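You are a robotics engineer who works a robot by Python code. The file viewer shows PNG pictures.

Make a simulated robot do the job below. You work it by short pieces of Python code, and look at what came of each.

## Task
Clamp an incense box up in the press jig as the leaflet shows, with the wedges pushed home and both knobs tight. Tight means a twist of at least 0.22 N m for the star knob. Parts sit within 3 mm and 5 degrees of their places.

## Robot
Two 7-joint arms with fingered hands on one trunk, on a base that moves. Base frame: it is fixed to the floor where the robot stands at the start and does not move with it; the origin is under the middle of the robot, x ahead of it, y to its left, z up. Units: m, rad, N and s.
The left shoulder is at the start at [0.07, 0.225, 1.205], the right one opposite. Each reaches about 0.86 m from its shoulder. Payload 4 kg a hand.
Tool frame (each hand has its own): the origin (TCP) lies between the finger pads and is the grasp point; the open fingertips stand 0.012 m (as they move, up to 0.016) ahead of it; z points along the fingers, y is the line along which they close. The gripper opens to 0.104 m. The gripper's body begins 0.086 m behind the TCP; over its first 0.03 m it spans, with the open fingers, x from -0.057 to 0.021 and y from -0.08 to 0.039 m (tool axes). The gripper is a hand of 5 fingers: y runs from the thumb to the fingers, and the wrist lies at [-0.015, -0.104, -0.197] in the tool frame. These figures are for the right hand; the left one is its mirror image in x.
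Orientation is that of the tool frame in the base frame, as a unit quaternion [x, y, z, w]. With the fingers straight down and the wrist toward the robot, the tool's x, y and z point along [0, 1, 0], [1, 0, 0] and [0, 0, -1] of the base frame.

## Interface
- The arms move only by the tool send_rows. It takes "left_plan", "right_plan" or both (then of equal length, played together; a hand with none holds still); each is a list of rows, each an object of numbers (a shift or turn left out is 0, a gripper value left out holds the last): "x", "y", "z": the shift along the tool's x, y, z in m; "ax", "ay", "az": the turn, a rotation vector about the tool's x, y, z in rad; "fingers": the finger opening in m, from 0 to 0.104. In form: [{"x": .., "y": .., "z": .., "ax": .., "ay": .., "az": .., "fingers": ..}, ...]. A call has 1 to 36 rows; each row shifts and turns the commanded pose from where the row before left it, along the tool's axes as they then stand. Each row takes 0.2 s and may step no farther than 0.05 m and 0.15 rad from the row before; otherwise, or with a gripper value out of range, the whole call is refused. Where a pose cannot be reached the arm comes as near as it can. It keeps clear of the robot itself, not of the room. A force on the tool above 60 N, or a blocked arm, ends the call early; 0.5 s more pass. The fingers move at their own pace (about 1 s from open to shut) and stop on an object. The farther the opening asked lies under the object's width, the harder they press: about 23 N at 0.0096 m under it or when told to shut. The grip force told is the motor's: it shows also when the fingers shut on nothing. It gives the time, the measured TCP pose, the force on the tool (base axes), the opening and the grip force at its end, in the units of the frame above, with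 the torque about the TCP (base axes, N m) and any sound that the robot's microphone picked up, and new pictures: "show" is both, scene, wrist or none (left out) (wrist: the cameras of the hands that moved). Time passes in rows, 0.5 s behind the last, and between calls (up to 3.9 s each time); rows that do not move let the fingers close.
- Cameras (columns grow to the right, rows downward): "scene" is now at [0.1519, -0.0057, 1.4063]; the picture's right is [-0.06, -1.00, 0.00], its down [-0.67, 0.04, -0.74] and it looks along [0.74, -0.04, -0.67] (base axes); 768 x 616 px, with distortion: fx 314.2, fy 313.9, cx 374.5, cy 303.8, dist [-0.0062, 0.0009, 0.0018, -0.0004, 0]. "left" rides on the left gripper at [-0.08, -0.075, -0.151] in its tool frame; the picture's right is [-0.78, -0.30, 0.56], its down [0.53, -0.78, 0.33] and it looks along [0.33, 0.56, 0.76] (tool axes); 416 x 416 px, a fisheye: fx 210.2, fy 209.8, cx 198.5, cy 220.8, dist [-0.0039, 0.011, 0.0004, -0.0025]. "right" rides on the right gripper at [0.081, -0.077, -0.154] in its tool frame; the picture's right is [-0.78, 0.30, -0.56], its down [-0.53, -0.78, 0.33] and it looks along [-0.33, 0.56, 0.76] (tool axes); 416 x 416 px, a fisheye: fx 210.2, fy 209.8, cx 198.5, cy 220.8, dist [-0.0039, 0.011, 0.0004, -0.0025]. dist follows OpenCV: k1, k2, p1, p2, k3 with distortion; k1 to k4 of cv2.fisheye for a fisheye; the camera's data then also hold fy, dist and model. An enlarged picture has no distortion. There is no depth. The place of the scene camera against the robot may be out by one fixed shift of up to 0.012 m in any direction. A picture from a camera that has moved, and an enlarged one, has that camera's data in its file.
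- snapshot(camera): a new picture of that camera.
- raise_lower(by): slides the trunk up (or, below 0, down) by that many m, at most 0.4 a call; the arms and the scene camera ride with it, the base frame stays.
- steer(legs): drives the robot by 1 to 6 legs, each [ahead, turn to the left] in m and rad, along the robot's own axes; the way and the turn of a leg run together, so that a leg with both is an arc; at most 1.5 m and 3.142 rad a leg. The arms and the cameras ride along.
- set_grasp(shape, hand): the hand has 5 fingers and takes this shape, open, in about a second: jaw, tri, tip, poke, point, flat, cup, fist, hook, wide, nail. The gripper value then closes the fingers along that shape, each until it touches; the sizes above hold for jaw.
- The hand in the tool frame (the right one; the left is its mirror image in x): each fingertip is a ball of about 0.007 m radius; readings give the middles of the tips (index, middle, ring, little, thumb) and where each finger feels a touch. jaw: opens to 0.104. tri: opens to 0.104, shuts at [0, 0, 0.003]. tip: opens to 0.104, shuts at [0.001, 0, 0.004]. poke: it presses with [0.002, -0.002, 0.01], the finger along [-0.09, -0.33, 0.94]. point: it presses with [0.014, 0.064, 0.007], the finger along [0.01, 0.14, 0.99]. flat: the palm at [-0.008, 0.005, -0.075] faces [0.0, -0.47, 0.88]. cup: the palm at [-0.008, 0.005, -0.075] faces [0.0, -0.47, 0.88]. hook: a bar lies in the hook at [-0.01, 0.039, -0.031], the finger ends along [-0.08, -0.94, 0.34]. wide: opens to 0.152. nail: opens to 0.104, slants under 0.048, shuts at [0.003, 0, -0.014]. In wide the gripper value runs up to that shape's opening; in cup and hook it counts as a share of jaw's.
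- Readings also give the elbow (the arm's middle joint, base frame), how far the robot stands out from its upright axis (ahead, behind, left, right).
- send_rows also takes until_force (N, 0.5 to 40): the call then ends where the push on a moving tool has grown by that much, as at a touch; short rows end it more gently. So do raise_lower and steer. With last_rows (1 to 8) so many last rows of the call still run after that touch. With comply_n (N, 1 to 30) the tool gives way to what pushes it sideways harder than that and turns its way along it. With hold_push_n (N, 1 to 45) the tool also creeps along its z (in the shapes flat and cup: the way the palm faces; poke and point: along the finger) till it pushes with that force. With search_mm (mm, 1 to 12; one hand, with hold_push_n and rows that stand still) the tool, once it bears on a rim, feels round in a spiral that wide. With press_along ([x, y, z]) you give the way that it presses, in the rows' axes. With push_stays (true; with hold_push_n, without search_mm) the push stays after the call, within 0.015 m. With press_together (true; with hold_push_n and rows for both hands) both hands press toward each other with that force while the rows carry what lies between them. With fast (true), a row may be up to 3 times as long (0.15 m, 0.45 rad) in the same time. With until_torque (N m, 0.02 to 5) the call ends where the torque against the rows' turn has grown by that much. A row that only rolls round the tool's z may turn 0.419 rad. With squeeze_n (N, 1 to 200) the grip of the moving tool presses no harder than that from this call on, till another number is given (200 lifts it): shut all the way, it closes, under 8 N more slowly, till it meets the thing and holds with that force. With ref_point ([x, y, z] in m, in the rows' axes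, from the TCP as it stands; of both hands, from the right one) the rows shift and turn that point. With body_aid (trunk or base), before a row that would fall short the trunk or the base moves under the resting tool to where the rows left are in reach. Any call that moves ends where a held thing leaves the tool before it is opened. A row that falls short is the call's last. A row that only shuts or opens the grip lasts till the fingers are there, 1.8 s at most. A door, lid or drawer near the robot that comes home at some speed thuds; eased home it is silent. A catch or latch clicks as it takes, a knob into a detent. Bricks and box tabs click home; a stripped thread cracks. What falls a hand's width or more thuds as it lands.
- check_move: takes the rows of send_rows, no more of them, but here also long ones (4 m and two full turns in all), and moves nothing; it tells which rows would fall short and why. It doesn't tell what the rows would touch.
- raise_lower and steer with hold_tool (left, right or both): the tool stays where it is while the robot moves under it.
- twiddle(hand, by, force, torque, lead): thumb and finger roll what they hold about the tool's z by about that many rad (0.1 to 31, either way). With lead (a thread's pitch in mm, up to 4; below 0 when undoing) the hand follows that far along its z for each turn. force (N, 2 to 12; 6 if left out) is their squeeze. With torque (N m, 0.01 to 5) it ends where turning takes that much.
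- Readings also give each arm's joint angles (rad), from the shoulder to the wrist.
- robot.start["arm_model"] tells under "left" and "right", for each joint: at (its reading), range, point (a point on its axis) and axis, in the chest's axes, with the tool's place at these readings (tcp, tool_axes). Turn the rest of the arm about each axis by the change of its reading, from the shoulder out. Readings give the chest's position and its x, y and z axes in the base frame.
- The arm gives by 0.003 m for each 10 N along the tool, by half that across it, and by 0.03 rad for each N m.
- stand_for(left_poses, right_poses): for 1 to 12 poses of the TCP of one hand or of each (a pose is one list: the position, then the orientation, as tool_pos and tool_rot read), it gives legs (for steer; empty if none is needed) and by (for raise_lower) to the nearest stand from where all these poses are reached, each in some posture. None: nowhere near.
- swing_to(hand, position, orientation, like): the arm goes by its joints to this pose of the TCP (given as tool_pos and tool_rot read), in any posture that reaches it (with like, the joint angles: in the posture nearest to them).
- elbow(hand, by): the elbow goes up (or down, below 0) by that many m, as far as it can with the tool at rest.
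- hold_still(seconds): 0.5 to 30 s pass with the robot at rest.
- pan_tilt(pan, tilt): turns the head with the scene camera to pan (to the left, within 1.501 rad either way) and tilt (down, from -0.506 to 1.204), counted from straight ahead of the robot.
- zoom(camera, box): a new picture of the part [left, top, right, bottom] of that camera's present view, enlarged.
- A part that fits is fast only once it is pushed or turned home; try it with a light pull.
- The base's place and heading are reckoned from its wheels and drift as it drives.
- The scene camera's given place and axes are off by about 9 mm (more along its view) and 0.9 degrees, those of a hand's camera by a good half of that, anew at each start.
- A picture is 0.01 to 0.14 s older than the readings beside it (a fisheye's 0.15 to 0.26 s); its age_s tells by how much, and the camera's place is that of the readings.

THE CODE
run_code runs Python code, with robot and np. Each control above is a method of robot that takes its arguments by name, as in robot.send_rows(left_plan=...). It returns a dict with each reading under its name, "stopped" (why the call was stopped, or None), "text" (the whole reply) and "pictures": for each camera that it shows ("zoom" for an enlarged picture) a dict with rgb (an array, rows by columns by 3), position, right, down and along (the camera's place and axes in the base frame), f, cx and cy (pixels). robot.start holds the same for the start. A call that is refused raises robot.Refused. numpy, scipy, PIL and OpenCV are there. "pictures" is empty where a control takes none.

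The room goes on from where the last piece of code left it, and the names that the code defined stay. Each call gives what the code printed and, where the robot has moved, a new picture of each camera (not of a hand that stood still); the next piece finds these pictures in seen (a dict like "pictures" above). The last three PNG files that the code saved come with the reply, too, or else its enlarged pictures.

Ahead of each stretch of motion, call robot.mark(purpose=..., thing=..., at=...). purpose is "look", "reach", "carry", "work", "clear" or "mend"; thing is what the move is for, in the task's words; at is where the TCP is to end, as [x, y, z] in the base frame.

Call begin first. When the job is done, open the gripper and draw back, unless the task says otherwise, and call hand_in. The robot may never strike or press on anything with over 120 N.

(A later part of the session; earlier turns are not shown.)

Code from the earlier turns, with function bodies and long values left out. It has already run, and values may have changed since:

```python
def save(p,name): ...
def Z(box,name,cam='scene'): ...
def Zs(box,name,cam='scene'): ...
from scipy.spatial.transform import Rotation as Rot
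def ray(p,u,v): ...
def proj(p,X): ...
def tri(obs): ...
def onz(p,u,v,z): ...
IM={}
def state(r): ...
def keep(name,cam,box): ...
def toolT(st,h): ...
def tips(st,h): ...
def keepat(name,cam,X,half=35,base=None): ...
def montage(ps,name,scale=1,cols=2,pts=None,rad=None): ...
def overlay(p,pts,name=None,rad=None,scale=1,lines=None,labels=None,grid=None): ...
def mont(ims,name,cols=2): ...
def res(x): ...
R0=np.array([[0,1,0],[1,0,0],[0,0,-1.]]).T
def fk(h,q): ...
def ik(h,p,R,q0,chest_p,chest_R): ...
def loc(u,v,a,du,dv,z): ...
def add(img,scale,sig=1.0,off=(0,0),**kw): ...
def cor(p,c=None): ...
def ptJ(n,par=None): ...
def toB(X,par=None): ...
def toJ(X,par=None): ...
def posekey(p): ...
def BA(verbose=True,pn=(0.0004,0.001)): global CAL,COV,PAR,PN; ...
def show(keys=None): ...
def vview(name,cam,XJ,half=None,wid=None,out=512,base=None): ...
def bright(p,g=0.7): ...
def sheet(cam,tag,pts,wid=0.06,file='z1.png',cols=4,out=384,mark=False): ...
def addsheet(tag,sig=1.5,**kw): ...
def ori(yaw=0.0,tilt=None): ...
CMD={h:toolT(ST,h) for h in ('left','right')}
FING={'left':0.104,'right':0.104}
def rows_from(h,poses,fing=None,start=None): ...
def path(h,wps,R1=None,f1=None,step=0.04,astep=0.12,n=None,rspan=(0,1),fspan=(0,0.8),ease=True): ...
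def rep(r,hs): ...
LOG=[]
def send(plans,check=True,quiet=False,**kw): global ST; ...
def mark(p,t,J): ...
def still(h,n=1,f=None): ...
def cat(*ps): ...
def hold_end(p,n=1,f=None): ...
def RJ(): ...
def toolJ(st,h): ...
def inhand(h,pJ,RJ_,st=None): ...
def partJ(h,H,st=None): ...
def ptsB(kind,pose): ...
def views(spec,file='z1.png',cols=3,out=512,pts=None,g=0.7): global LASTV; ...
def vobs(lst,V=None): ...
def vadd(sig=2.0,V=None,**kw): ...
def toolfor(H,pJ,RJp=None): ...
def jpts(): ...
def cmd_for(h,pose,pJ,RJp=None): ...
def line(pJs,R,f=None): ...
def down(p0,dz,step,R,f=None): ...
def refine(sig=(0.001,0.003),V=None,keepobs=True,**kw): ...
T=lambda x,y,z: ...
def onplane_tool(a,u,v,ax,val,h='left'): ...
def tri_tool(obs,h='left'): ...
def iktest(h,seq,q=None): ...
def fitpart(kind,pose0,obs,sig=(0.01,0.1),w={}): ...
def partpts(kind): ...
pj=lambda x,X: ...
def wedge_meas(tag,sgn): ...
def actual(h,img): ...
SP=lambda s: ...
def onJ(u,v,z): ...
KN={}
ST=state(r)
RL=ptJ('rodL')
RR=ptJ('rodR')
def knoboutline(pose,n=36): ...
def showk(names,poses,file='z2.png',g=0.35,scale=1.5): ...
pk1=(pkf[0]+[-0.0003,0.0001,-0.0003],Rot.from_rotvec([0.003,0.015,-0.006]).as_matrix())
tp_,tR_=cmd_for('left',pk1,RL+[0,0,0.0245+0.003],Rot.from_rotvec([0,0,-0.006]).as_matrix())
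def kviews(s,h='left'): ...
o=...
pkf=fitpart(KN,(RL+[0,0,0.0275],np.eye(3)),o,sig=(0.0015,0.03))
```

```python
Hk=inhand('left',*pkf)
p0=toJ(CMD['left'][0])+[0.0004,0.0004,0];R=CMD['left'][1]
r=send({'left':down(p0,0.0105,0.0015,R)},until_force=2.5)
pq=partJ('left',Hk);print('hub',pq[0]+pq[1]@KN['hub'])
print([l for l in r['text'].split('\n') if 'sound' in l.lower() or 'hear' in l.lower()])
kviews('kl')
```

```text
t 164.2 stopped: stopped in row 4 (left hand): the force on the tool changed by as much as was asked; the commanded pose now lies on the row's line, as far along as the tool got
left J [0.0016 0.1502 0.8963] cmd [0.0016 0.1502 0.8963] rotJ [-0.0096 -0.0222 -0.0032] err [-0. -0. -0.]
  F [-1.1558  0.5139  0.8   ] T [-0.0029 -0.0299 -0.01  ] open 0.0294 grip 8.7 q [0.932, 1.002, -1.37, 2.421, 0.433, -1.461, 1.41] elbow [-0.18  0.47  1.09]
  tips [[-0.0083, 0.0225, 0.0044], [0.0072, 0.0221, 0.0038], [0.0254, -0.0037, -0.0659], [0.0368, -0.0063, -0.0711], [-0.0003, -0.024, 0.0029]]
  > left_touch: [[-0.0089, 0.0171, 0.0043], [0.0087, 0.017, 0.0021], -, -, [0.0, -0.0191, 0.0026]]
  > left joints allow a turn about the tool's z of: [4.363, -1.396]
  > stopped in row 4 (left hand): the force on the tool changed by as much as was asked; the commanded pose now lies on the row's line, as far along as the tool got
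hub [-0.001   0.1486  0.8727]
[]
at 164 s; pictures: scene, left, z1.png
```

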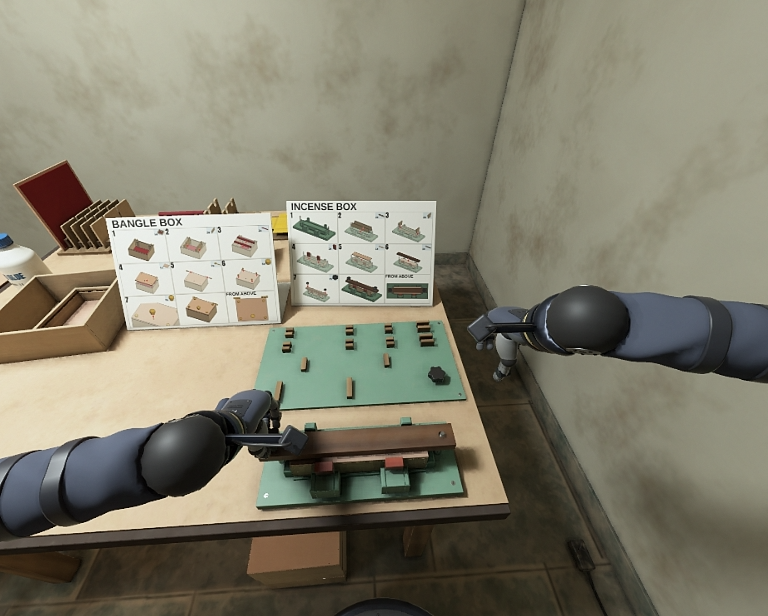

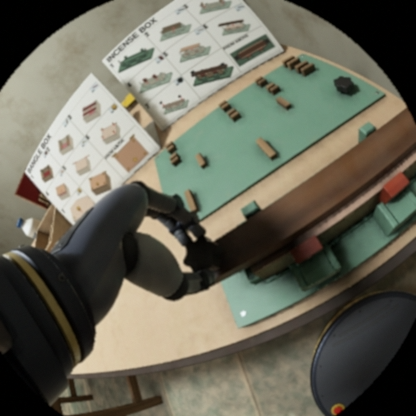

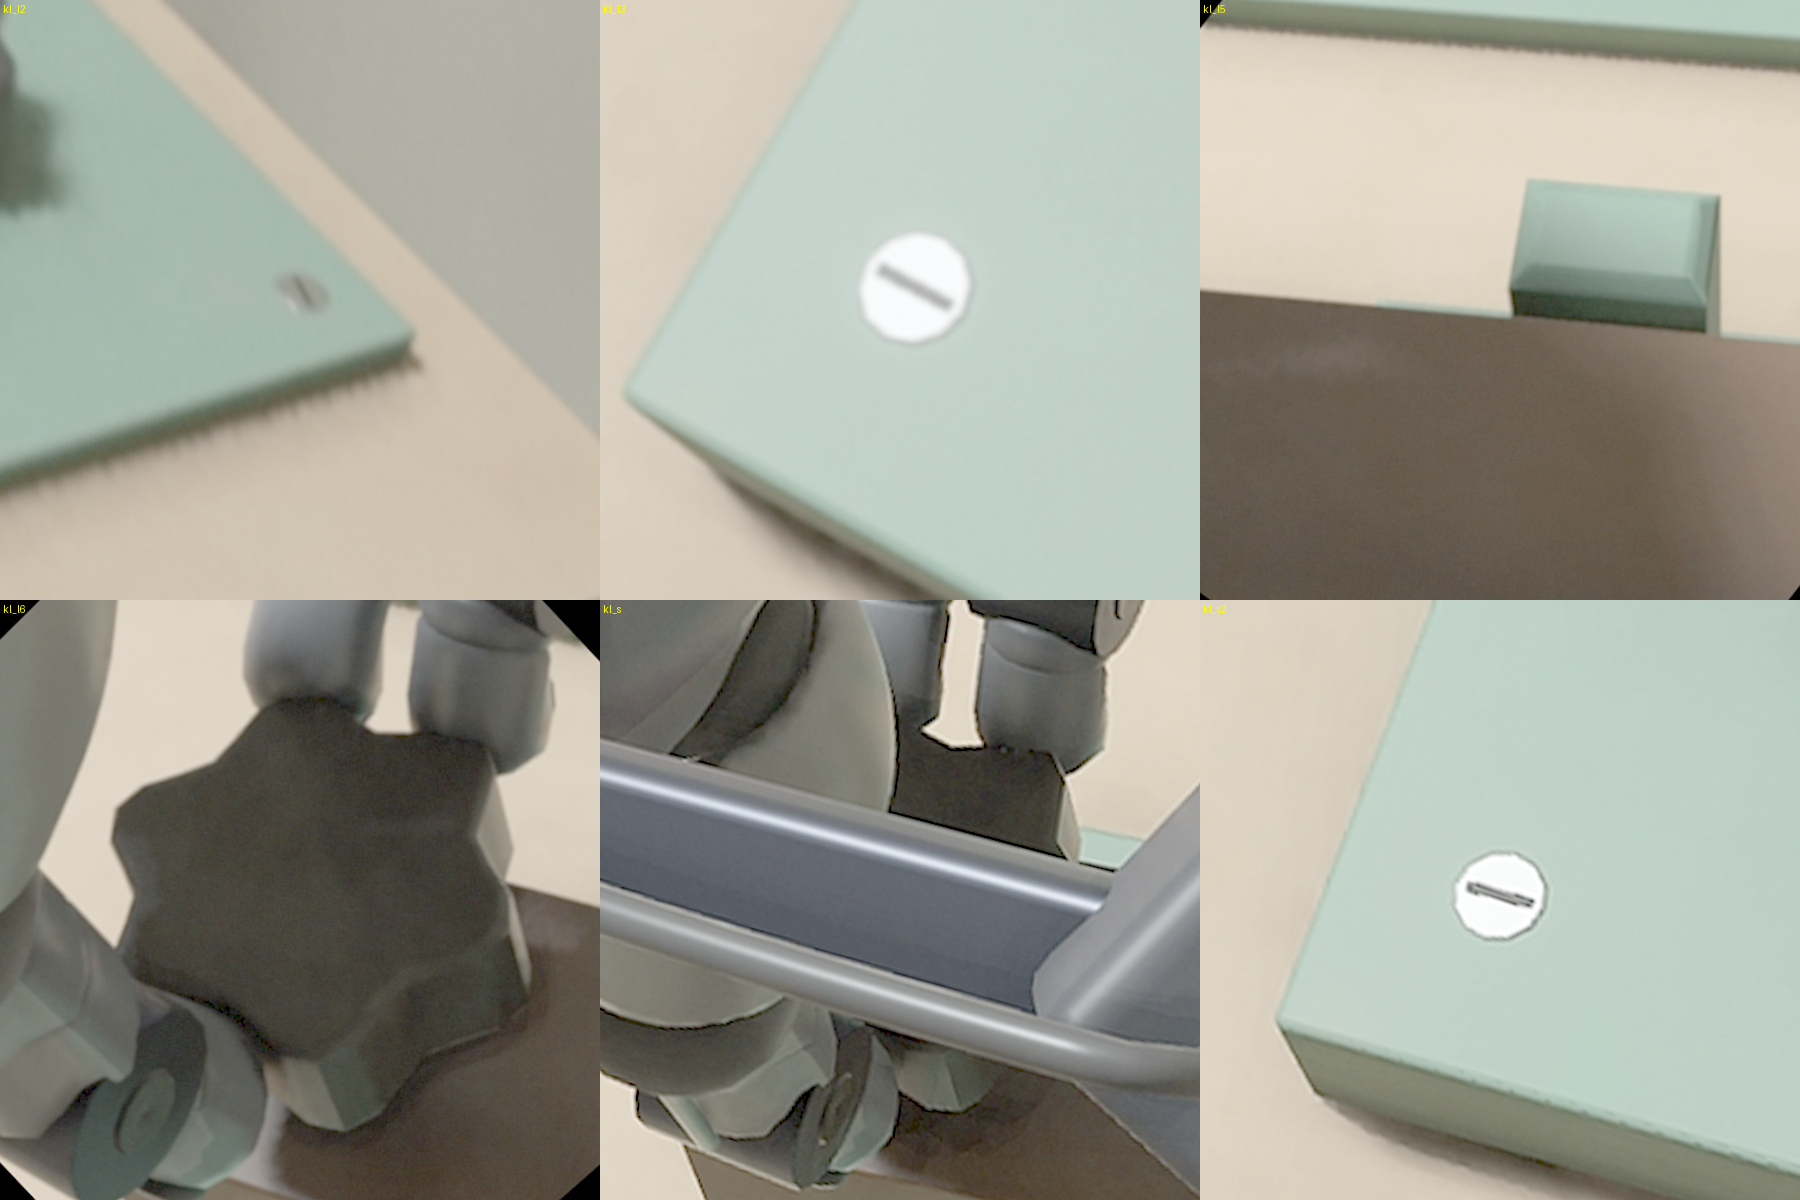

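```python
refine(keepobs=False,tsFR=(303,292),scFL=(916,288),poL=(1510,289),piL=(1705,307),scFL_=(1500,896))
o=vobs([('v0',373,733),('v1',215,762),('v2',134,895),('v5',476,838),('w4',425,1054),('m3',342,1132),('m4',530,1001),('v0',951,748),('m3',958,1113)])
pkf=fitpart(KN,(RL+[0,0,0.0235],np.eye(3)),o,sig=(0.0015,0.03))
print('hub',pkf[0]+pkf[1]@KN['hub'],'rod',RL,'tool',actual('left','kl_l6'))
```

```text
cam left [-0.0008  0.0003 -0.0002  0.0006  0.0012  0.0015] res [-0.1 -0.1 -0.2 -0.2 -0.9  0.2  1.   0.4]
cam scene [-0.0001 -0.     -0.     -0.0001  0.0003  0.0001] res [-0.  0.]
part [-0.0008  0.1478  0.8967] rot [ 0.003  -0.0048 -0.0199] shift [-0.0008 -0.0004 -0.0003  0.003  -0.0048 -0.0199] sd [0.0004 0.0004 0.0008 0.0211 0.022  0.0126]
 res [ 1.  -0.1 -0.7  0.1  0.  -0.1 -0.7 -0.5  0.1 -0.2  1.  -0.4 -1.1  0.9  0.1  0.5  0.5 -0.2]
hub [-0.0007  0.1479  0.8722] rod [0.     0.1482 0.8735] tool [0.0005 0.1508 0.8961]
at 164 s; pictures: none, as the robot has not moved
```

```python
def turn(h,ang,step=0.2,ref=(-0.0008,-0.0016,0),lead=0.0,**kw):
    global ST
    n=int(np.ceil(abs(ang)/step-1e-6))
    # axis = vertical, expressed in the tool frame
    p,R=toolT(ST,h);ax=R.T@np.array([0,0,-1.]);a=ang/n
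    if kw.pop('toolaxis',False): ax=np.array([0,0,1.])
    rows=[dict(ax=float(ax[0]*a),ay=float(ax[1]*a),az=float(ax[2]*a),z=float(lead*a/2/np.pi)) for _ in range(n)]
    r=robot.send_rows(**{h+'_plan':rows},ref_point=list(ref),**kw);ST=state(r);LOG.append((rows,kw,ST,r['text']));CMD[h]=toolT(r,h);rep(r,[h]);return r
mark('work','star knob',RL+[0,0,0.016])
r=turn('left',1.68,step=0.14,hold_push_n=3)
pm,Rm=toolJ(ST,'left')
views([('km_l6','left',pm+[0,0,-0.008],0.055),('km_s','scene',pm+[0,0,-0.012],0.08),('km_l','left',pm+[0,0,-0.02],0.2)],'z1.png',out=600,pts=None,g=0.4)
```

```text
t 167.0 stopped: None
left J [0.0025 0.147  0.8953] cmd [0.0025 0.147  0.8953] rotJ [-0.0217 -0.0197 -1.6753] err [-0.  0.  0.]
  F [ 2.4401 -0.7388  2.3   ] T [-0.0109 -0.009   0.    ] open 0.0294 grip 9.1 q [1.143, 1.07, -1.417, 1.953, 1.852, -1.002, -0.988] elbow [-0.18  0.48  1.14]
  tips [[-0.0083, 0.0225, 0.0044], [0.0088, 0.0224, 0.0039], [0.0254, -0.0037, -0.0659], [0.0368, -0.0063, -0.0711], [-0.0003, -0.024, 0.0029]]
  > left_touch: [[-0.0078, 0.0171, 0.0039], [0.0081, 0.0173, 0.0031], -, -, [0.0006, -0.0188, 0.003]]
  > left joints allow a turn about the tool's z of: [2.618, -3.142]
at 167 s; pictures: scene, left, z1.png
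```

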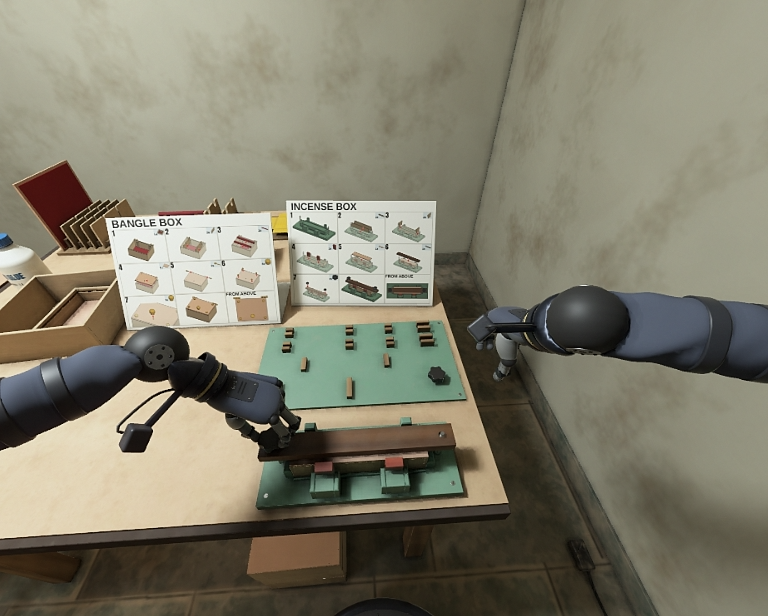

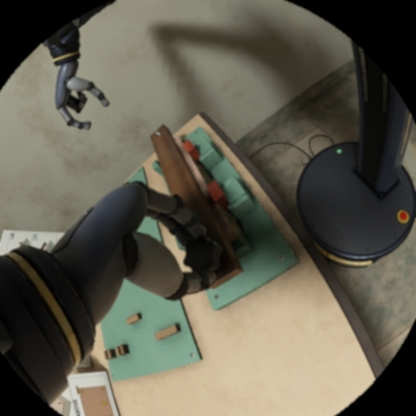

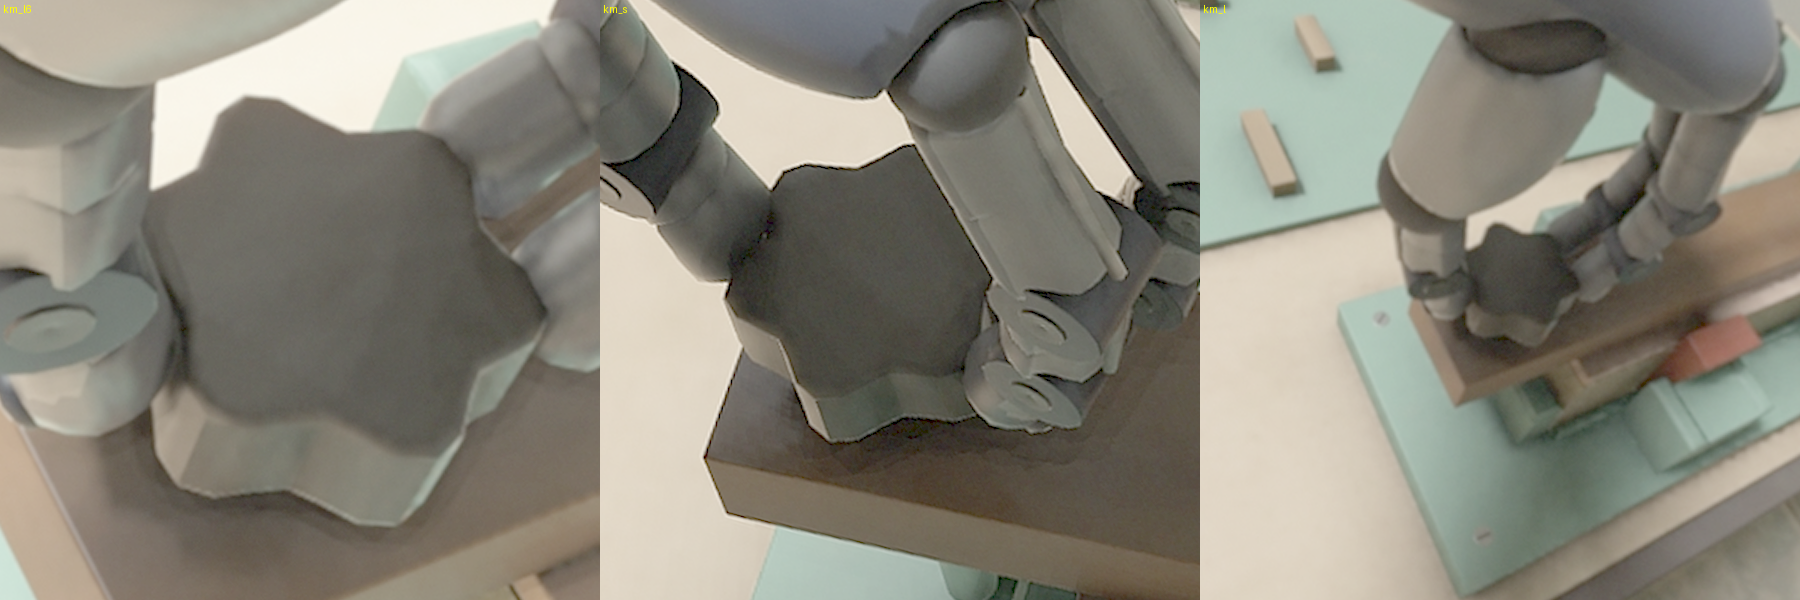

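```python
Vm=LASTV
for a in LASTV[0]: IM[a]['pk']=posekey(IM[a])
views([('kn_l1','left',ptJ('scFL'),0.05),('kn_l2','left',ptJ('scBL'),0.05),('kn_l3','left',RR,0.08),('kn_s','scene',RL+[0,0,0.016],0.055),('kn_s2','scene',ptJ('scFL'),0.05),('kn_l4','left',ptJ('scFR'),0.08)],'z1.png',out=600,pts=None,g=0.4)
for a in LASTV[0]: IM[a]['pk']=posekey(IM[a])
showk(['km_l6','kn_s'],[(RL+[0,0,0.0225],Rot.from_rotvec([0,0,-1.695]).as_matrix())]*2)
```

```text
at 167 s; pictures: z1.png, z2.png
```

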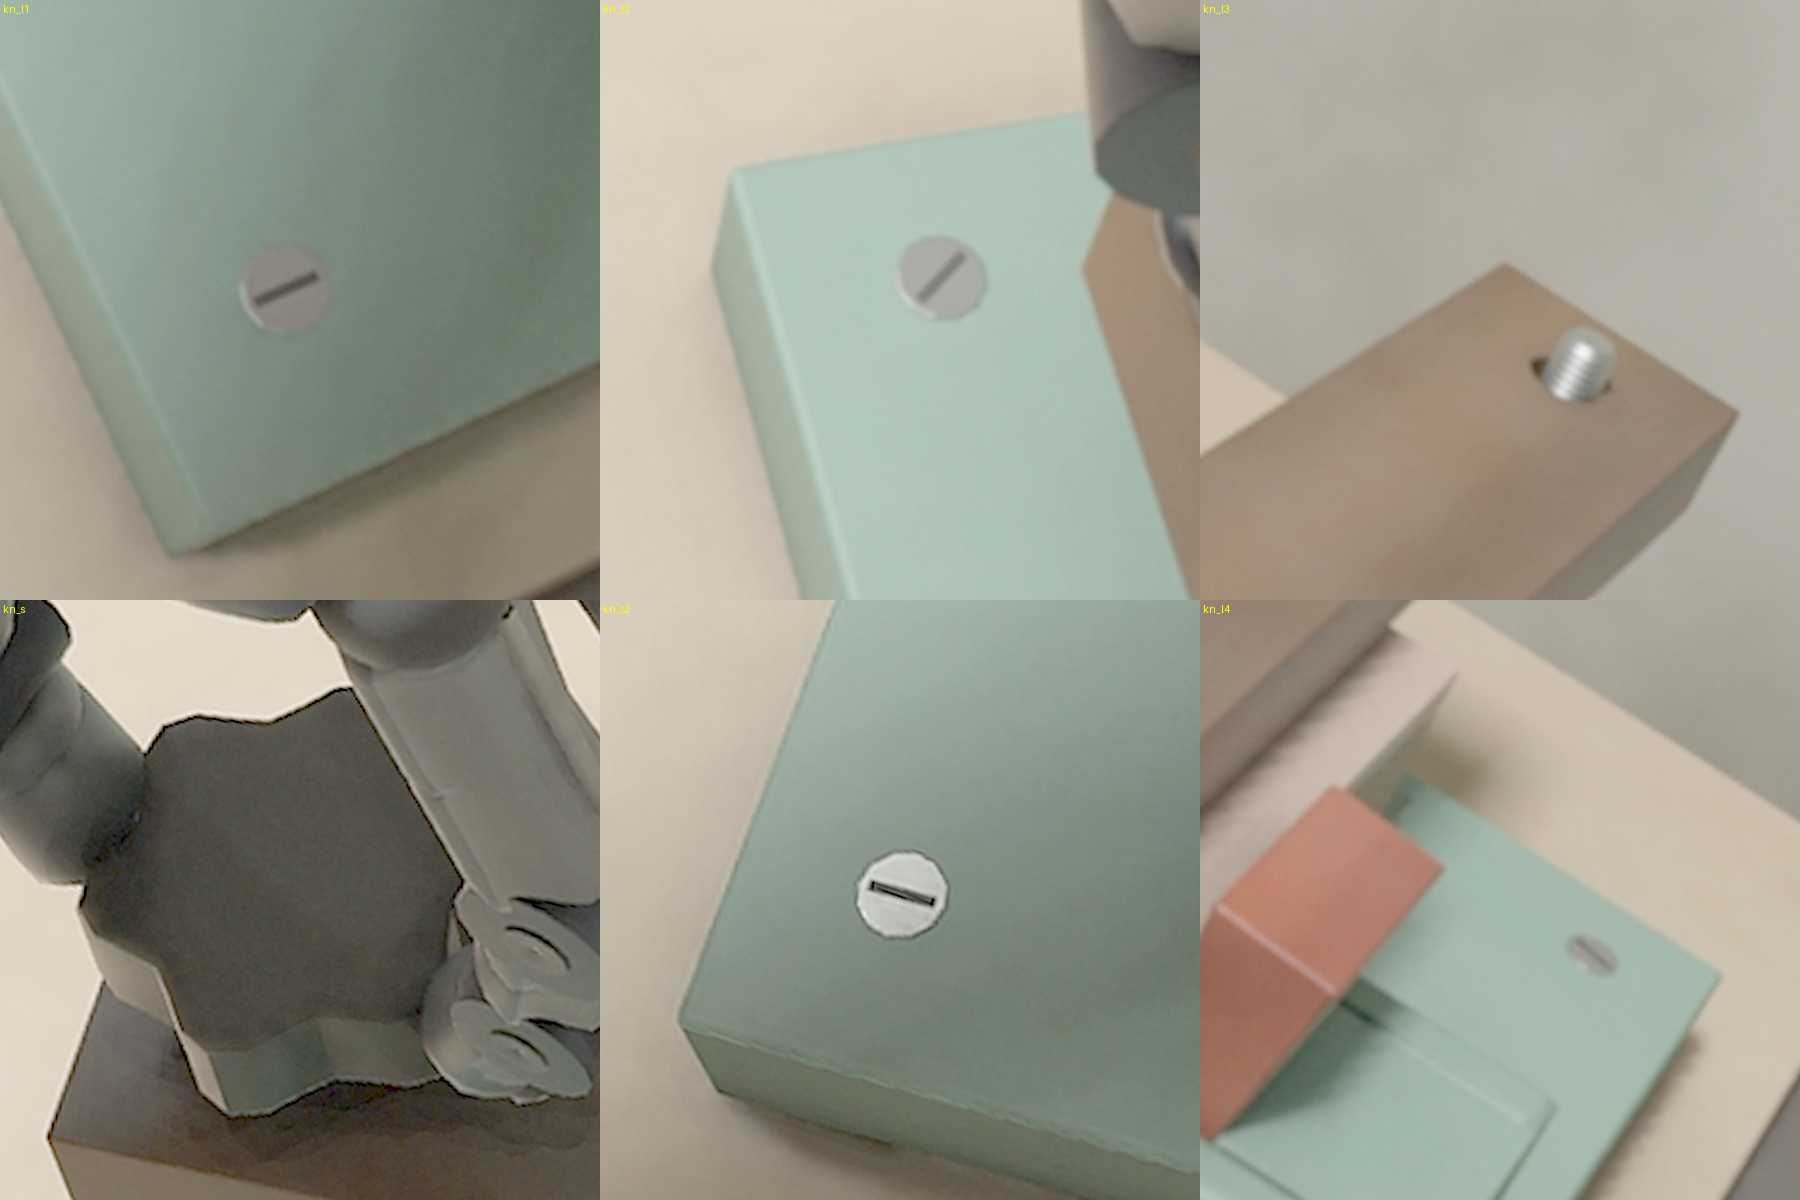

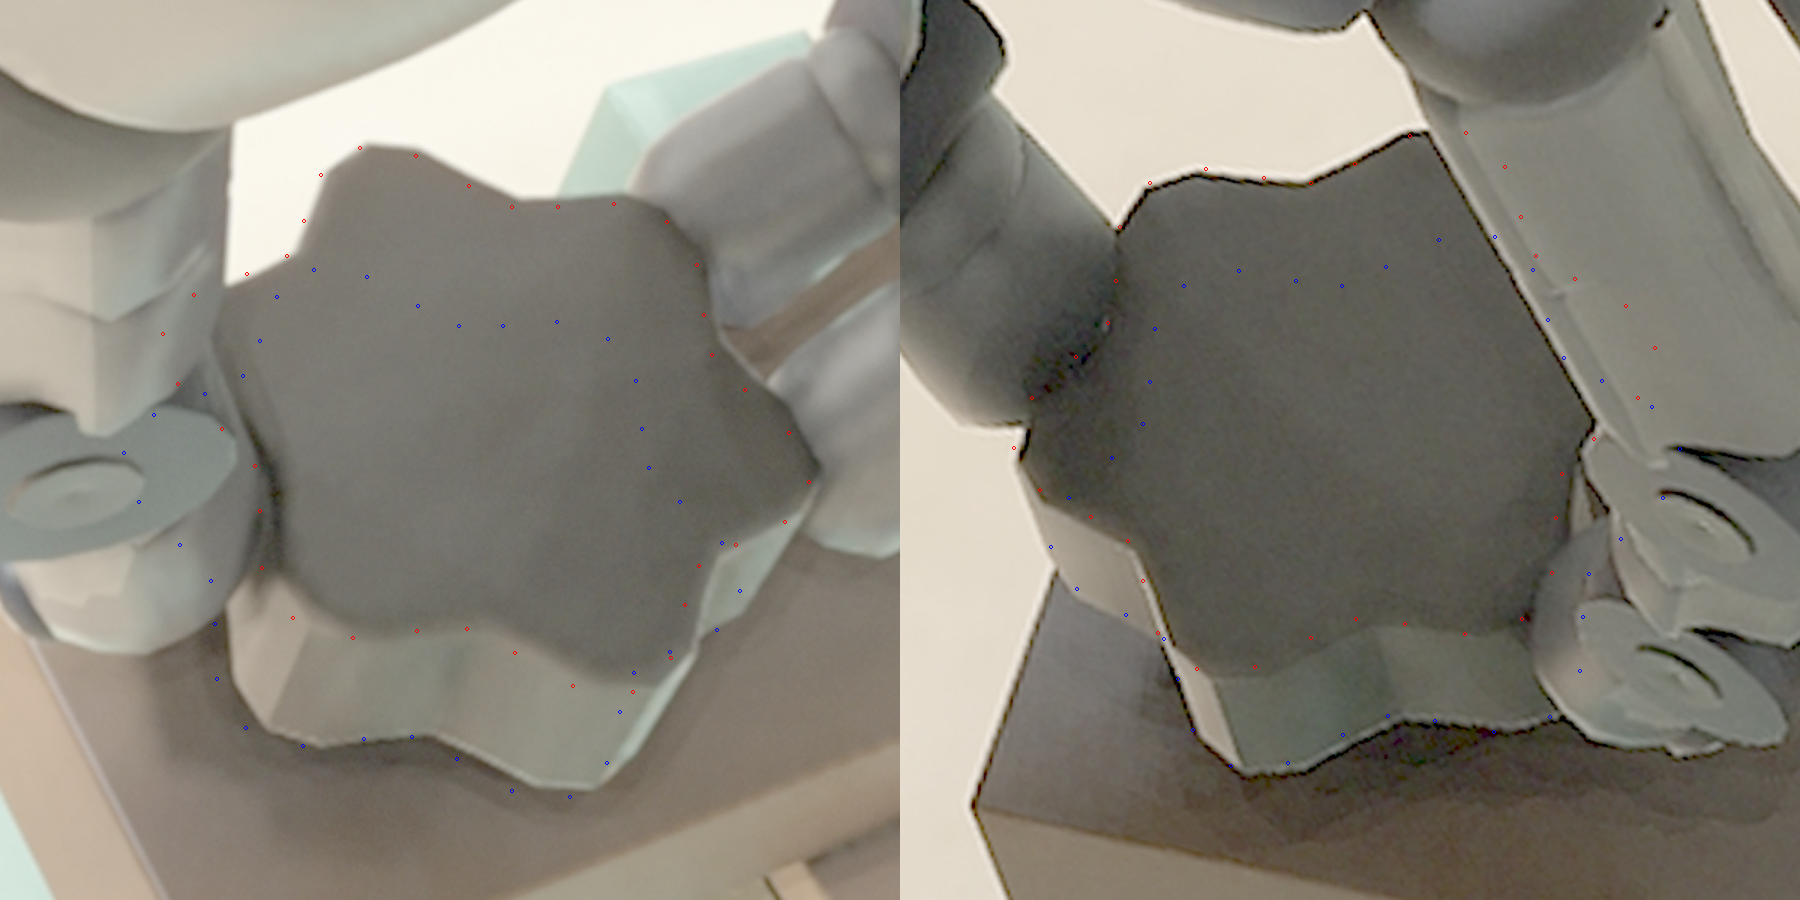

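```python
def turn(h,ang,step=0.2,ref=(-0.0022,-0.0013,0),lead=0.0,shiftJ=None,tail=0,**kw):
    global ST
    n=int(np.ceil(abs(ang)/step-1e-6))
    p,R=toolT(ST,h);ax=R.T@np.array([0,0,-1.]);a=ang/n
    if kw.pop('toolaxis',False): ax=np.array([0,0,1.])
    rows=[dict(ax=float(ax[0]*a),ay=float(ax[1]*a),az=float(ax[2]*a),z=float(lead*a/2/np.pi)) for _ in range(n)]
    if shiftJ is not None:
        d=R.T@RJ()@np.array(shiftJ,float);rows[0]['x']=float(d[0]);rows[0]['y']=float(d[1]);rows[0]['z']+=float(d[2])
    rows+=[dict(z=0.0)]*tail
    c=robot.check_move(**{h+'_plan':rows})
    if 'every row is in reach' not in c['text']: print(c['text']);raise RuntimeError('reach')
    r=robot.send_rows(**{h+'_plan':rows},ref_point=list(ref),**kw);ST=state(r);LOG.append((rows,kw,ST,r['text']));CMD[h]=toolT(r,h);rep(r,[h]);return r
r=turn('left',1.75,step=0.16,shiftJ=(0.001,-0.0003,0),hold_push_n=3,tail=1)
pm,Rm=toolJ(ST,'left')
def sview(s,rod):
    views([(s+'_s','scene',rod+[0,0,0.016],0.055),(s+'_s2','scene',ptJ('scFL' if rod[1]>0 else 'scFR'),0.05),(s+'_h','left' if rod[1]>0 else 'right',rod+[0,0,0.016],0.06)],'z1.png',out=600,pts=None,g=0.4)
    for a in LASTV[0]: IM[a]['pk']=posekey(IM[a])
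sview('ko',RL)
yw=Rot.from_matrix(Rm@R0.T).as_rotvec()[2]
showk(['ko_s','ko_h'],[(RL+[0,0,0.0225],Rot.from_rotvec([0,0,yw]).as_matrix())]*2)
```

```text
t 169.7 stopped: None
left J [0.0001 0.1467 0.8956] cmd [0.0001 0.1467 0.8956] rotJ [ 0.0508 -0.0045  2.8533] err [-0. -0. -0.]
  F [4.4856 0.6705 2.3   ] T [-0.0039 -0.0398  0.05  ] open 0.0291 grip 9.4 q [1.255, 0.567, -1.492, 1.625, 1.798, -1.97, -2.288] elbow [-0.07  0.36  1.12]
  tips [[-0.0083, 0.0225, 0.0044], [0.0075, 0.0217, 0.0042], [0.0254, -0.0037, -0.0659], [0.0368, -0.0063, -0.0711], [-0.0012, -0.0241, 0.0033]]
  > left_touch: [[-0.008, 0.017, 0.0046], [0.008, 0.0158, 0.0032], -, -, [-0.0007, -0.0182, 0.0036]]
  > left joints allow a turn about the tool's z of: [0.873, -4.887]
at 170 s; pictures: scene, left, z1.png, z2.png
```

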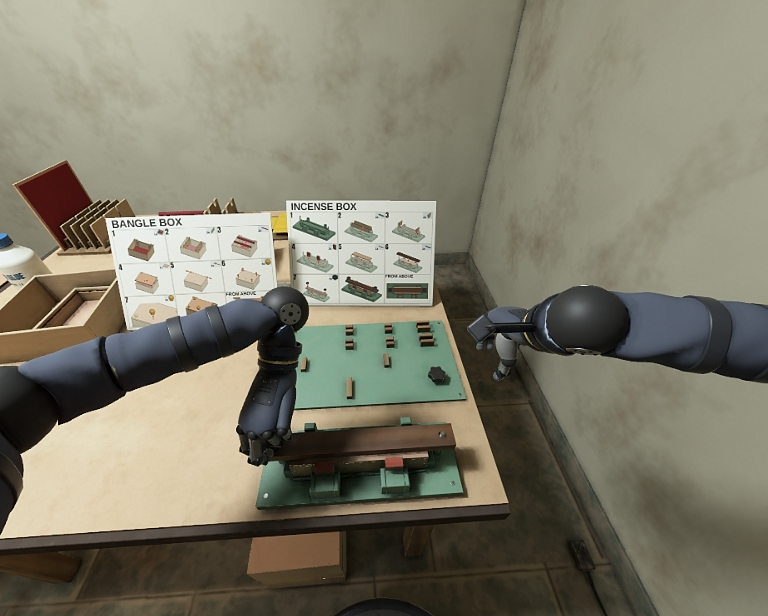

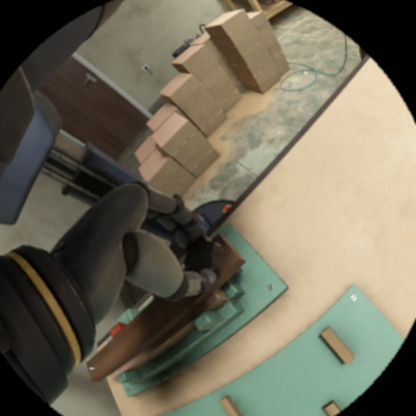

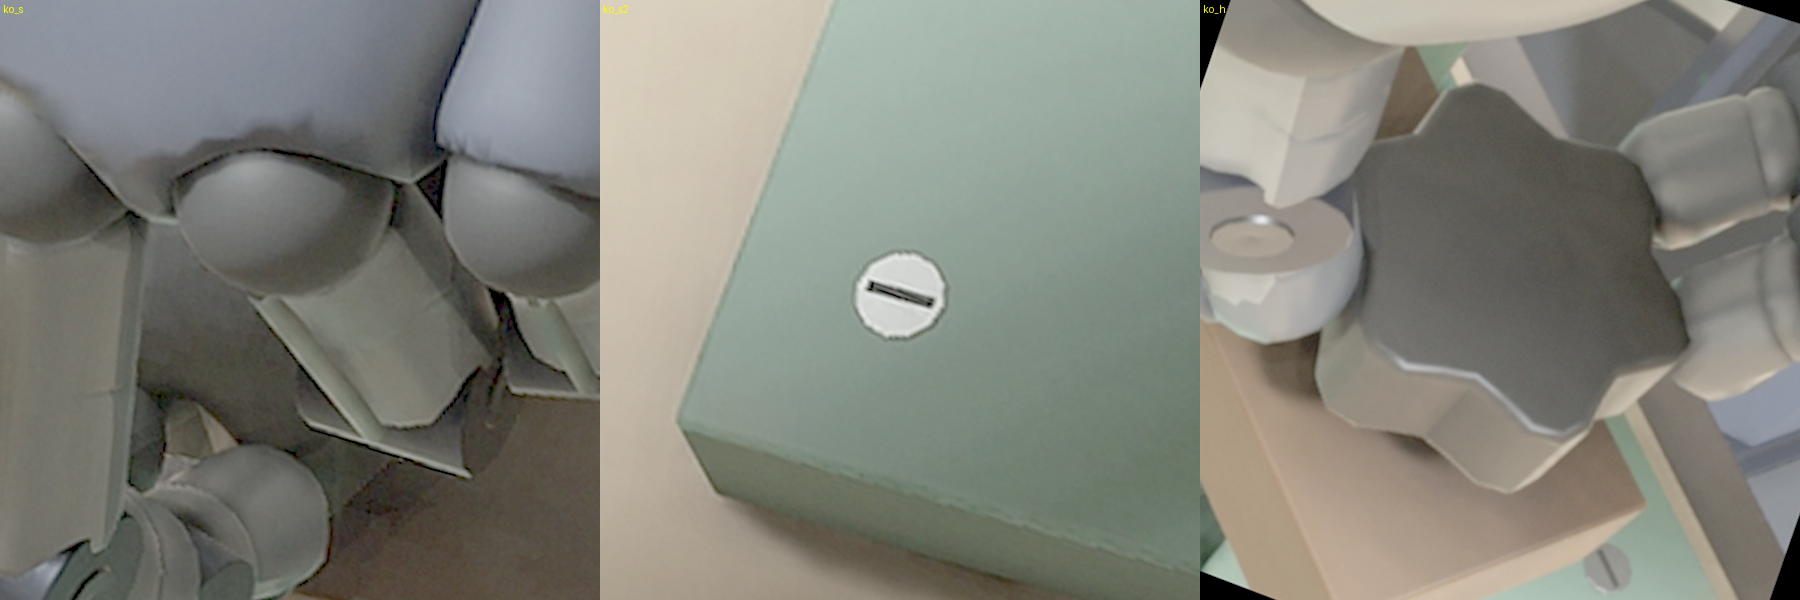

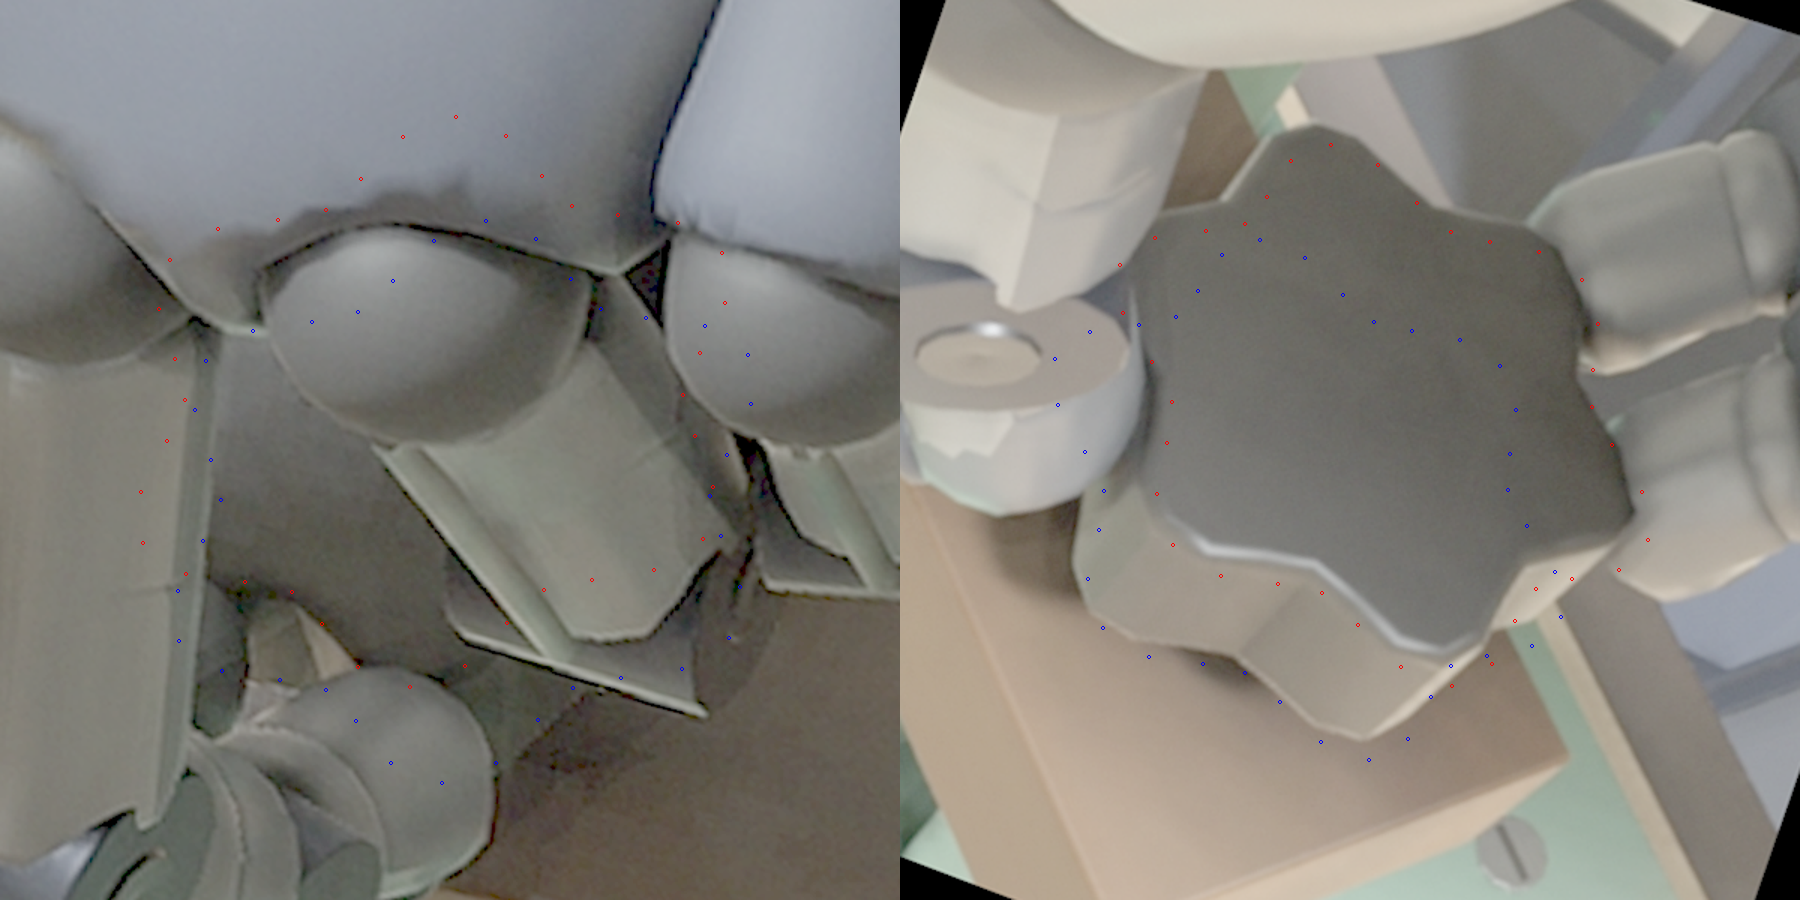

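```python
p0=toJ(CMD['left'][0]);R=CMD['left'][1]
pl=hold_end(line([p0+[0.0006,0,0.0008],p0+[0.001,0.0001,0.0016],p0+[0.001,0.0001,0.0024]],R),2)
r=send({'left':pl})
print(r.get('left_mean force'))
```

```text
t 170.9 stopped: None
left J [0.0003 0.1464 0.8961] cmd [0.0011 0.1468 0.898 ] rotJ [ 0.0507 -0.0086  2.8561] err [ 0.0028 -0.0005  0.0028]
  F [ 0.777  -0.2762 -1.9   ] T [0.001 0.01  0.02 ] open 0.0293 grip 9.2 q [1.323, 0.567, -1.588, 1.62, 1.845, -1.908, -2.304] elbow [-0.06  0.36  1.14]
  tips [[-0.0083, 0.0225, 0.0044], [0.0075, 0.0222, 0.0042], [0.0254, -0.0037, -0.0659], [0.0368, -0.0063, -0.0711], [-0.0001, -0.0237, 0.0038]]
  > left_touch: [[-0.0089, 0.0163, 0.0037], [0.0086, 0.0173, 0.004], -, -, [-0.0002, -0.0195, 0.0029]]
  > left joints allow a turn about the tool's z of: [0.873, -4.887]
[0.34, -0.4, -1.83]
at 171 s; pictures: scene
```

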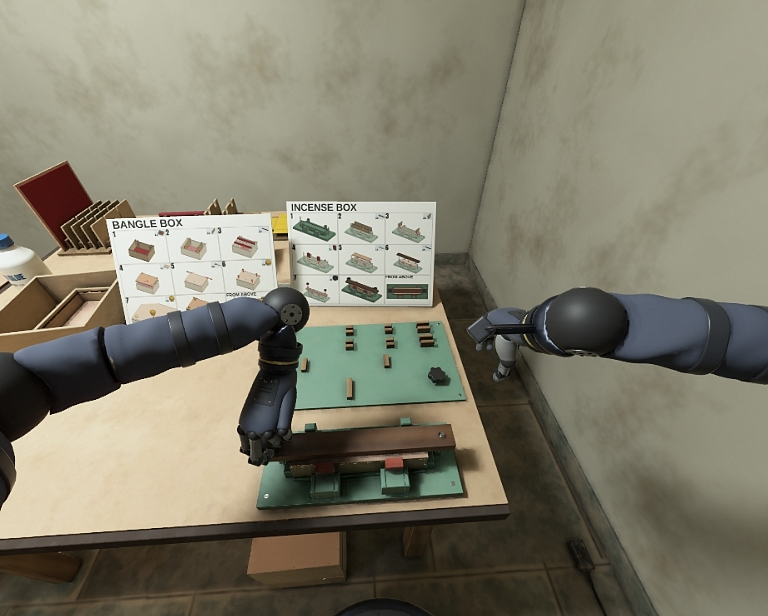

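```python
mark('work','star knob',RL+[0,0,0.02])
r=robot.set_grasp(shape='tip',hand='left');ST=state(r);FING['left']=0.104;CMD['left']=toolT(r,'left')
print(r['left_fingertips'],r['left_contact_force'],toolJ(ST,'left')[0])
def yawof(R): 
    y=RJ().T@R[:,1];return np.arctan2(y[1],y[0])
y0=yawof(CMD['left'][1]);y0=y0-2*np.pi if y0>1.5 else y0;print('yaw',y0)
y1=y0+2*np.pi/3
Rn=ori(y1);pt=np.r_[RL[:2],0.894]-RJ().T@Rn@np.array([-0.002,-0.0005,0])
n=6;poses=[(toB(pt),ori(y0))]+[(toB(pt),ori(y0+(y1-y0)*(i+1)/n)) for i in range(n)]
r=send({'left':(poses,[None,None,0.09,0.075,0.06,0.05,0.048])})
sview('kp',RL)
showk(['kp_s','kp_h'],[(RL+[0,0,0.0225],Rot.from_rotvec([0,0,y0]).as_matrix())]*2)
```

```text
[[-0.0021, 0.0564, 0.0023], [0.0092, -0.0034, -0.0432], [0.0251, -0.0069, -0.0597], [0.0359, -0.0078, -0.0624], [-0.0009, -0.0553, 0.0029]] [0.5, -1.0, 0.4] [0.0009 0.1456 0.8961]
yaw -3.426664835070892
t 174.0 stopped: None
left J [0.0015 0.1487 0.8959] cmd [0.0021 0.1482 0.894 ] rotJ [ 0.003  -0.0001 -1.3358] err [ 0.0021 -0.0019 -0.0035]
  F [-0.1285 -0.289   0.1   ] T [-0.0128 -0.0289 -0.02  ] open 0.0493 grip 0.1 q [1.267, 1.152, -1.6, 2.094, 1.611, -0.78, -0.515] elbow [-0.19  0.49  1.16]
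  tips [[0.0001, 0.0294, 0.0041], [0.0089, -0.0032, -0.0462], [0.0242, -0.0074, -0.0558], [0.0366, -0.0078, -0.0629], [-0.0001, -0.0333, 0.0027]]
  > left joints allow a turn about the tool's z of: [3.142, -2.793]
at 174 s; pictures: scene, left, z1.png, z2.png
```

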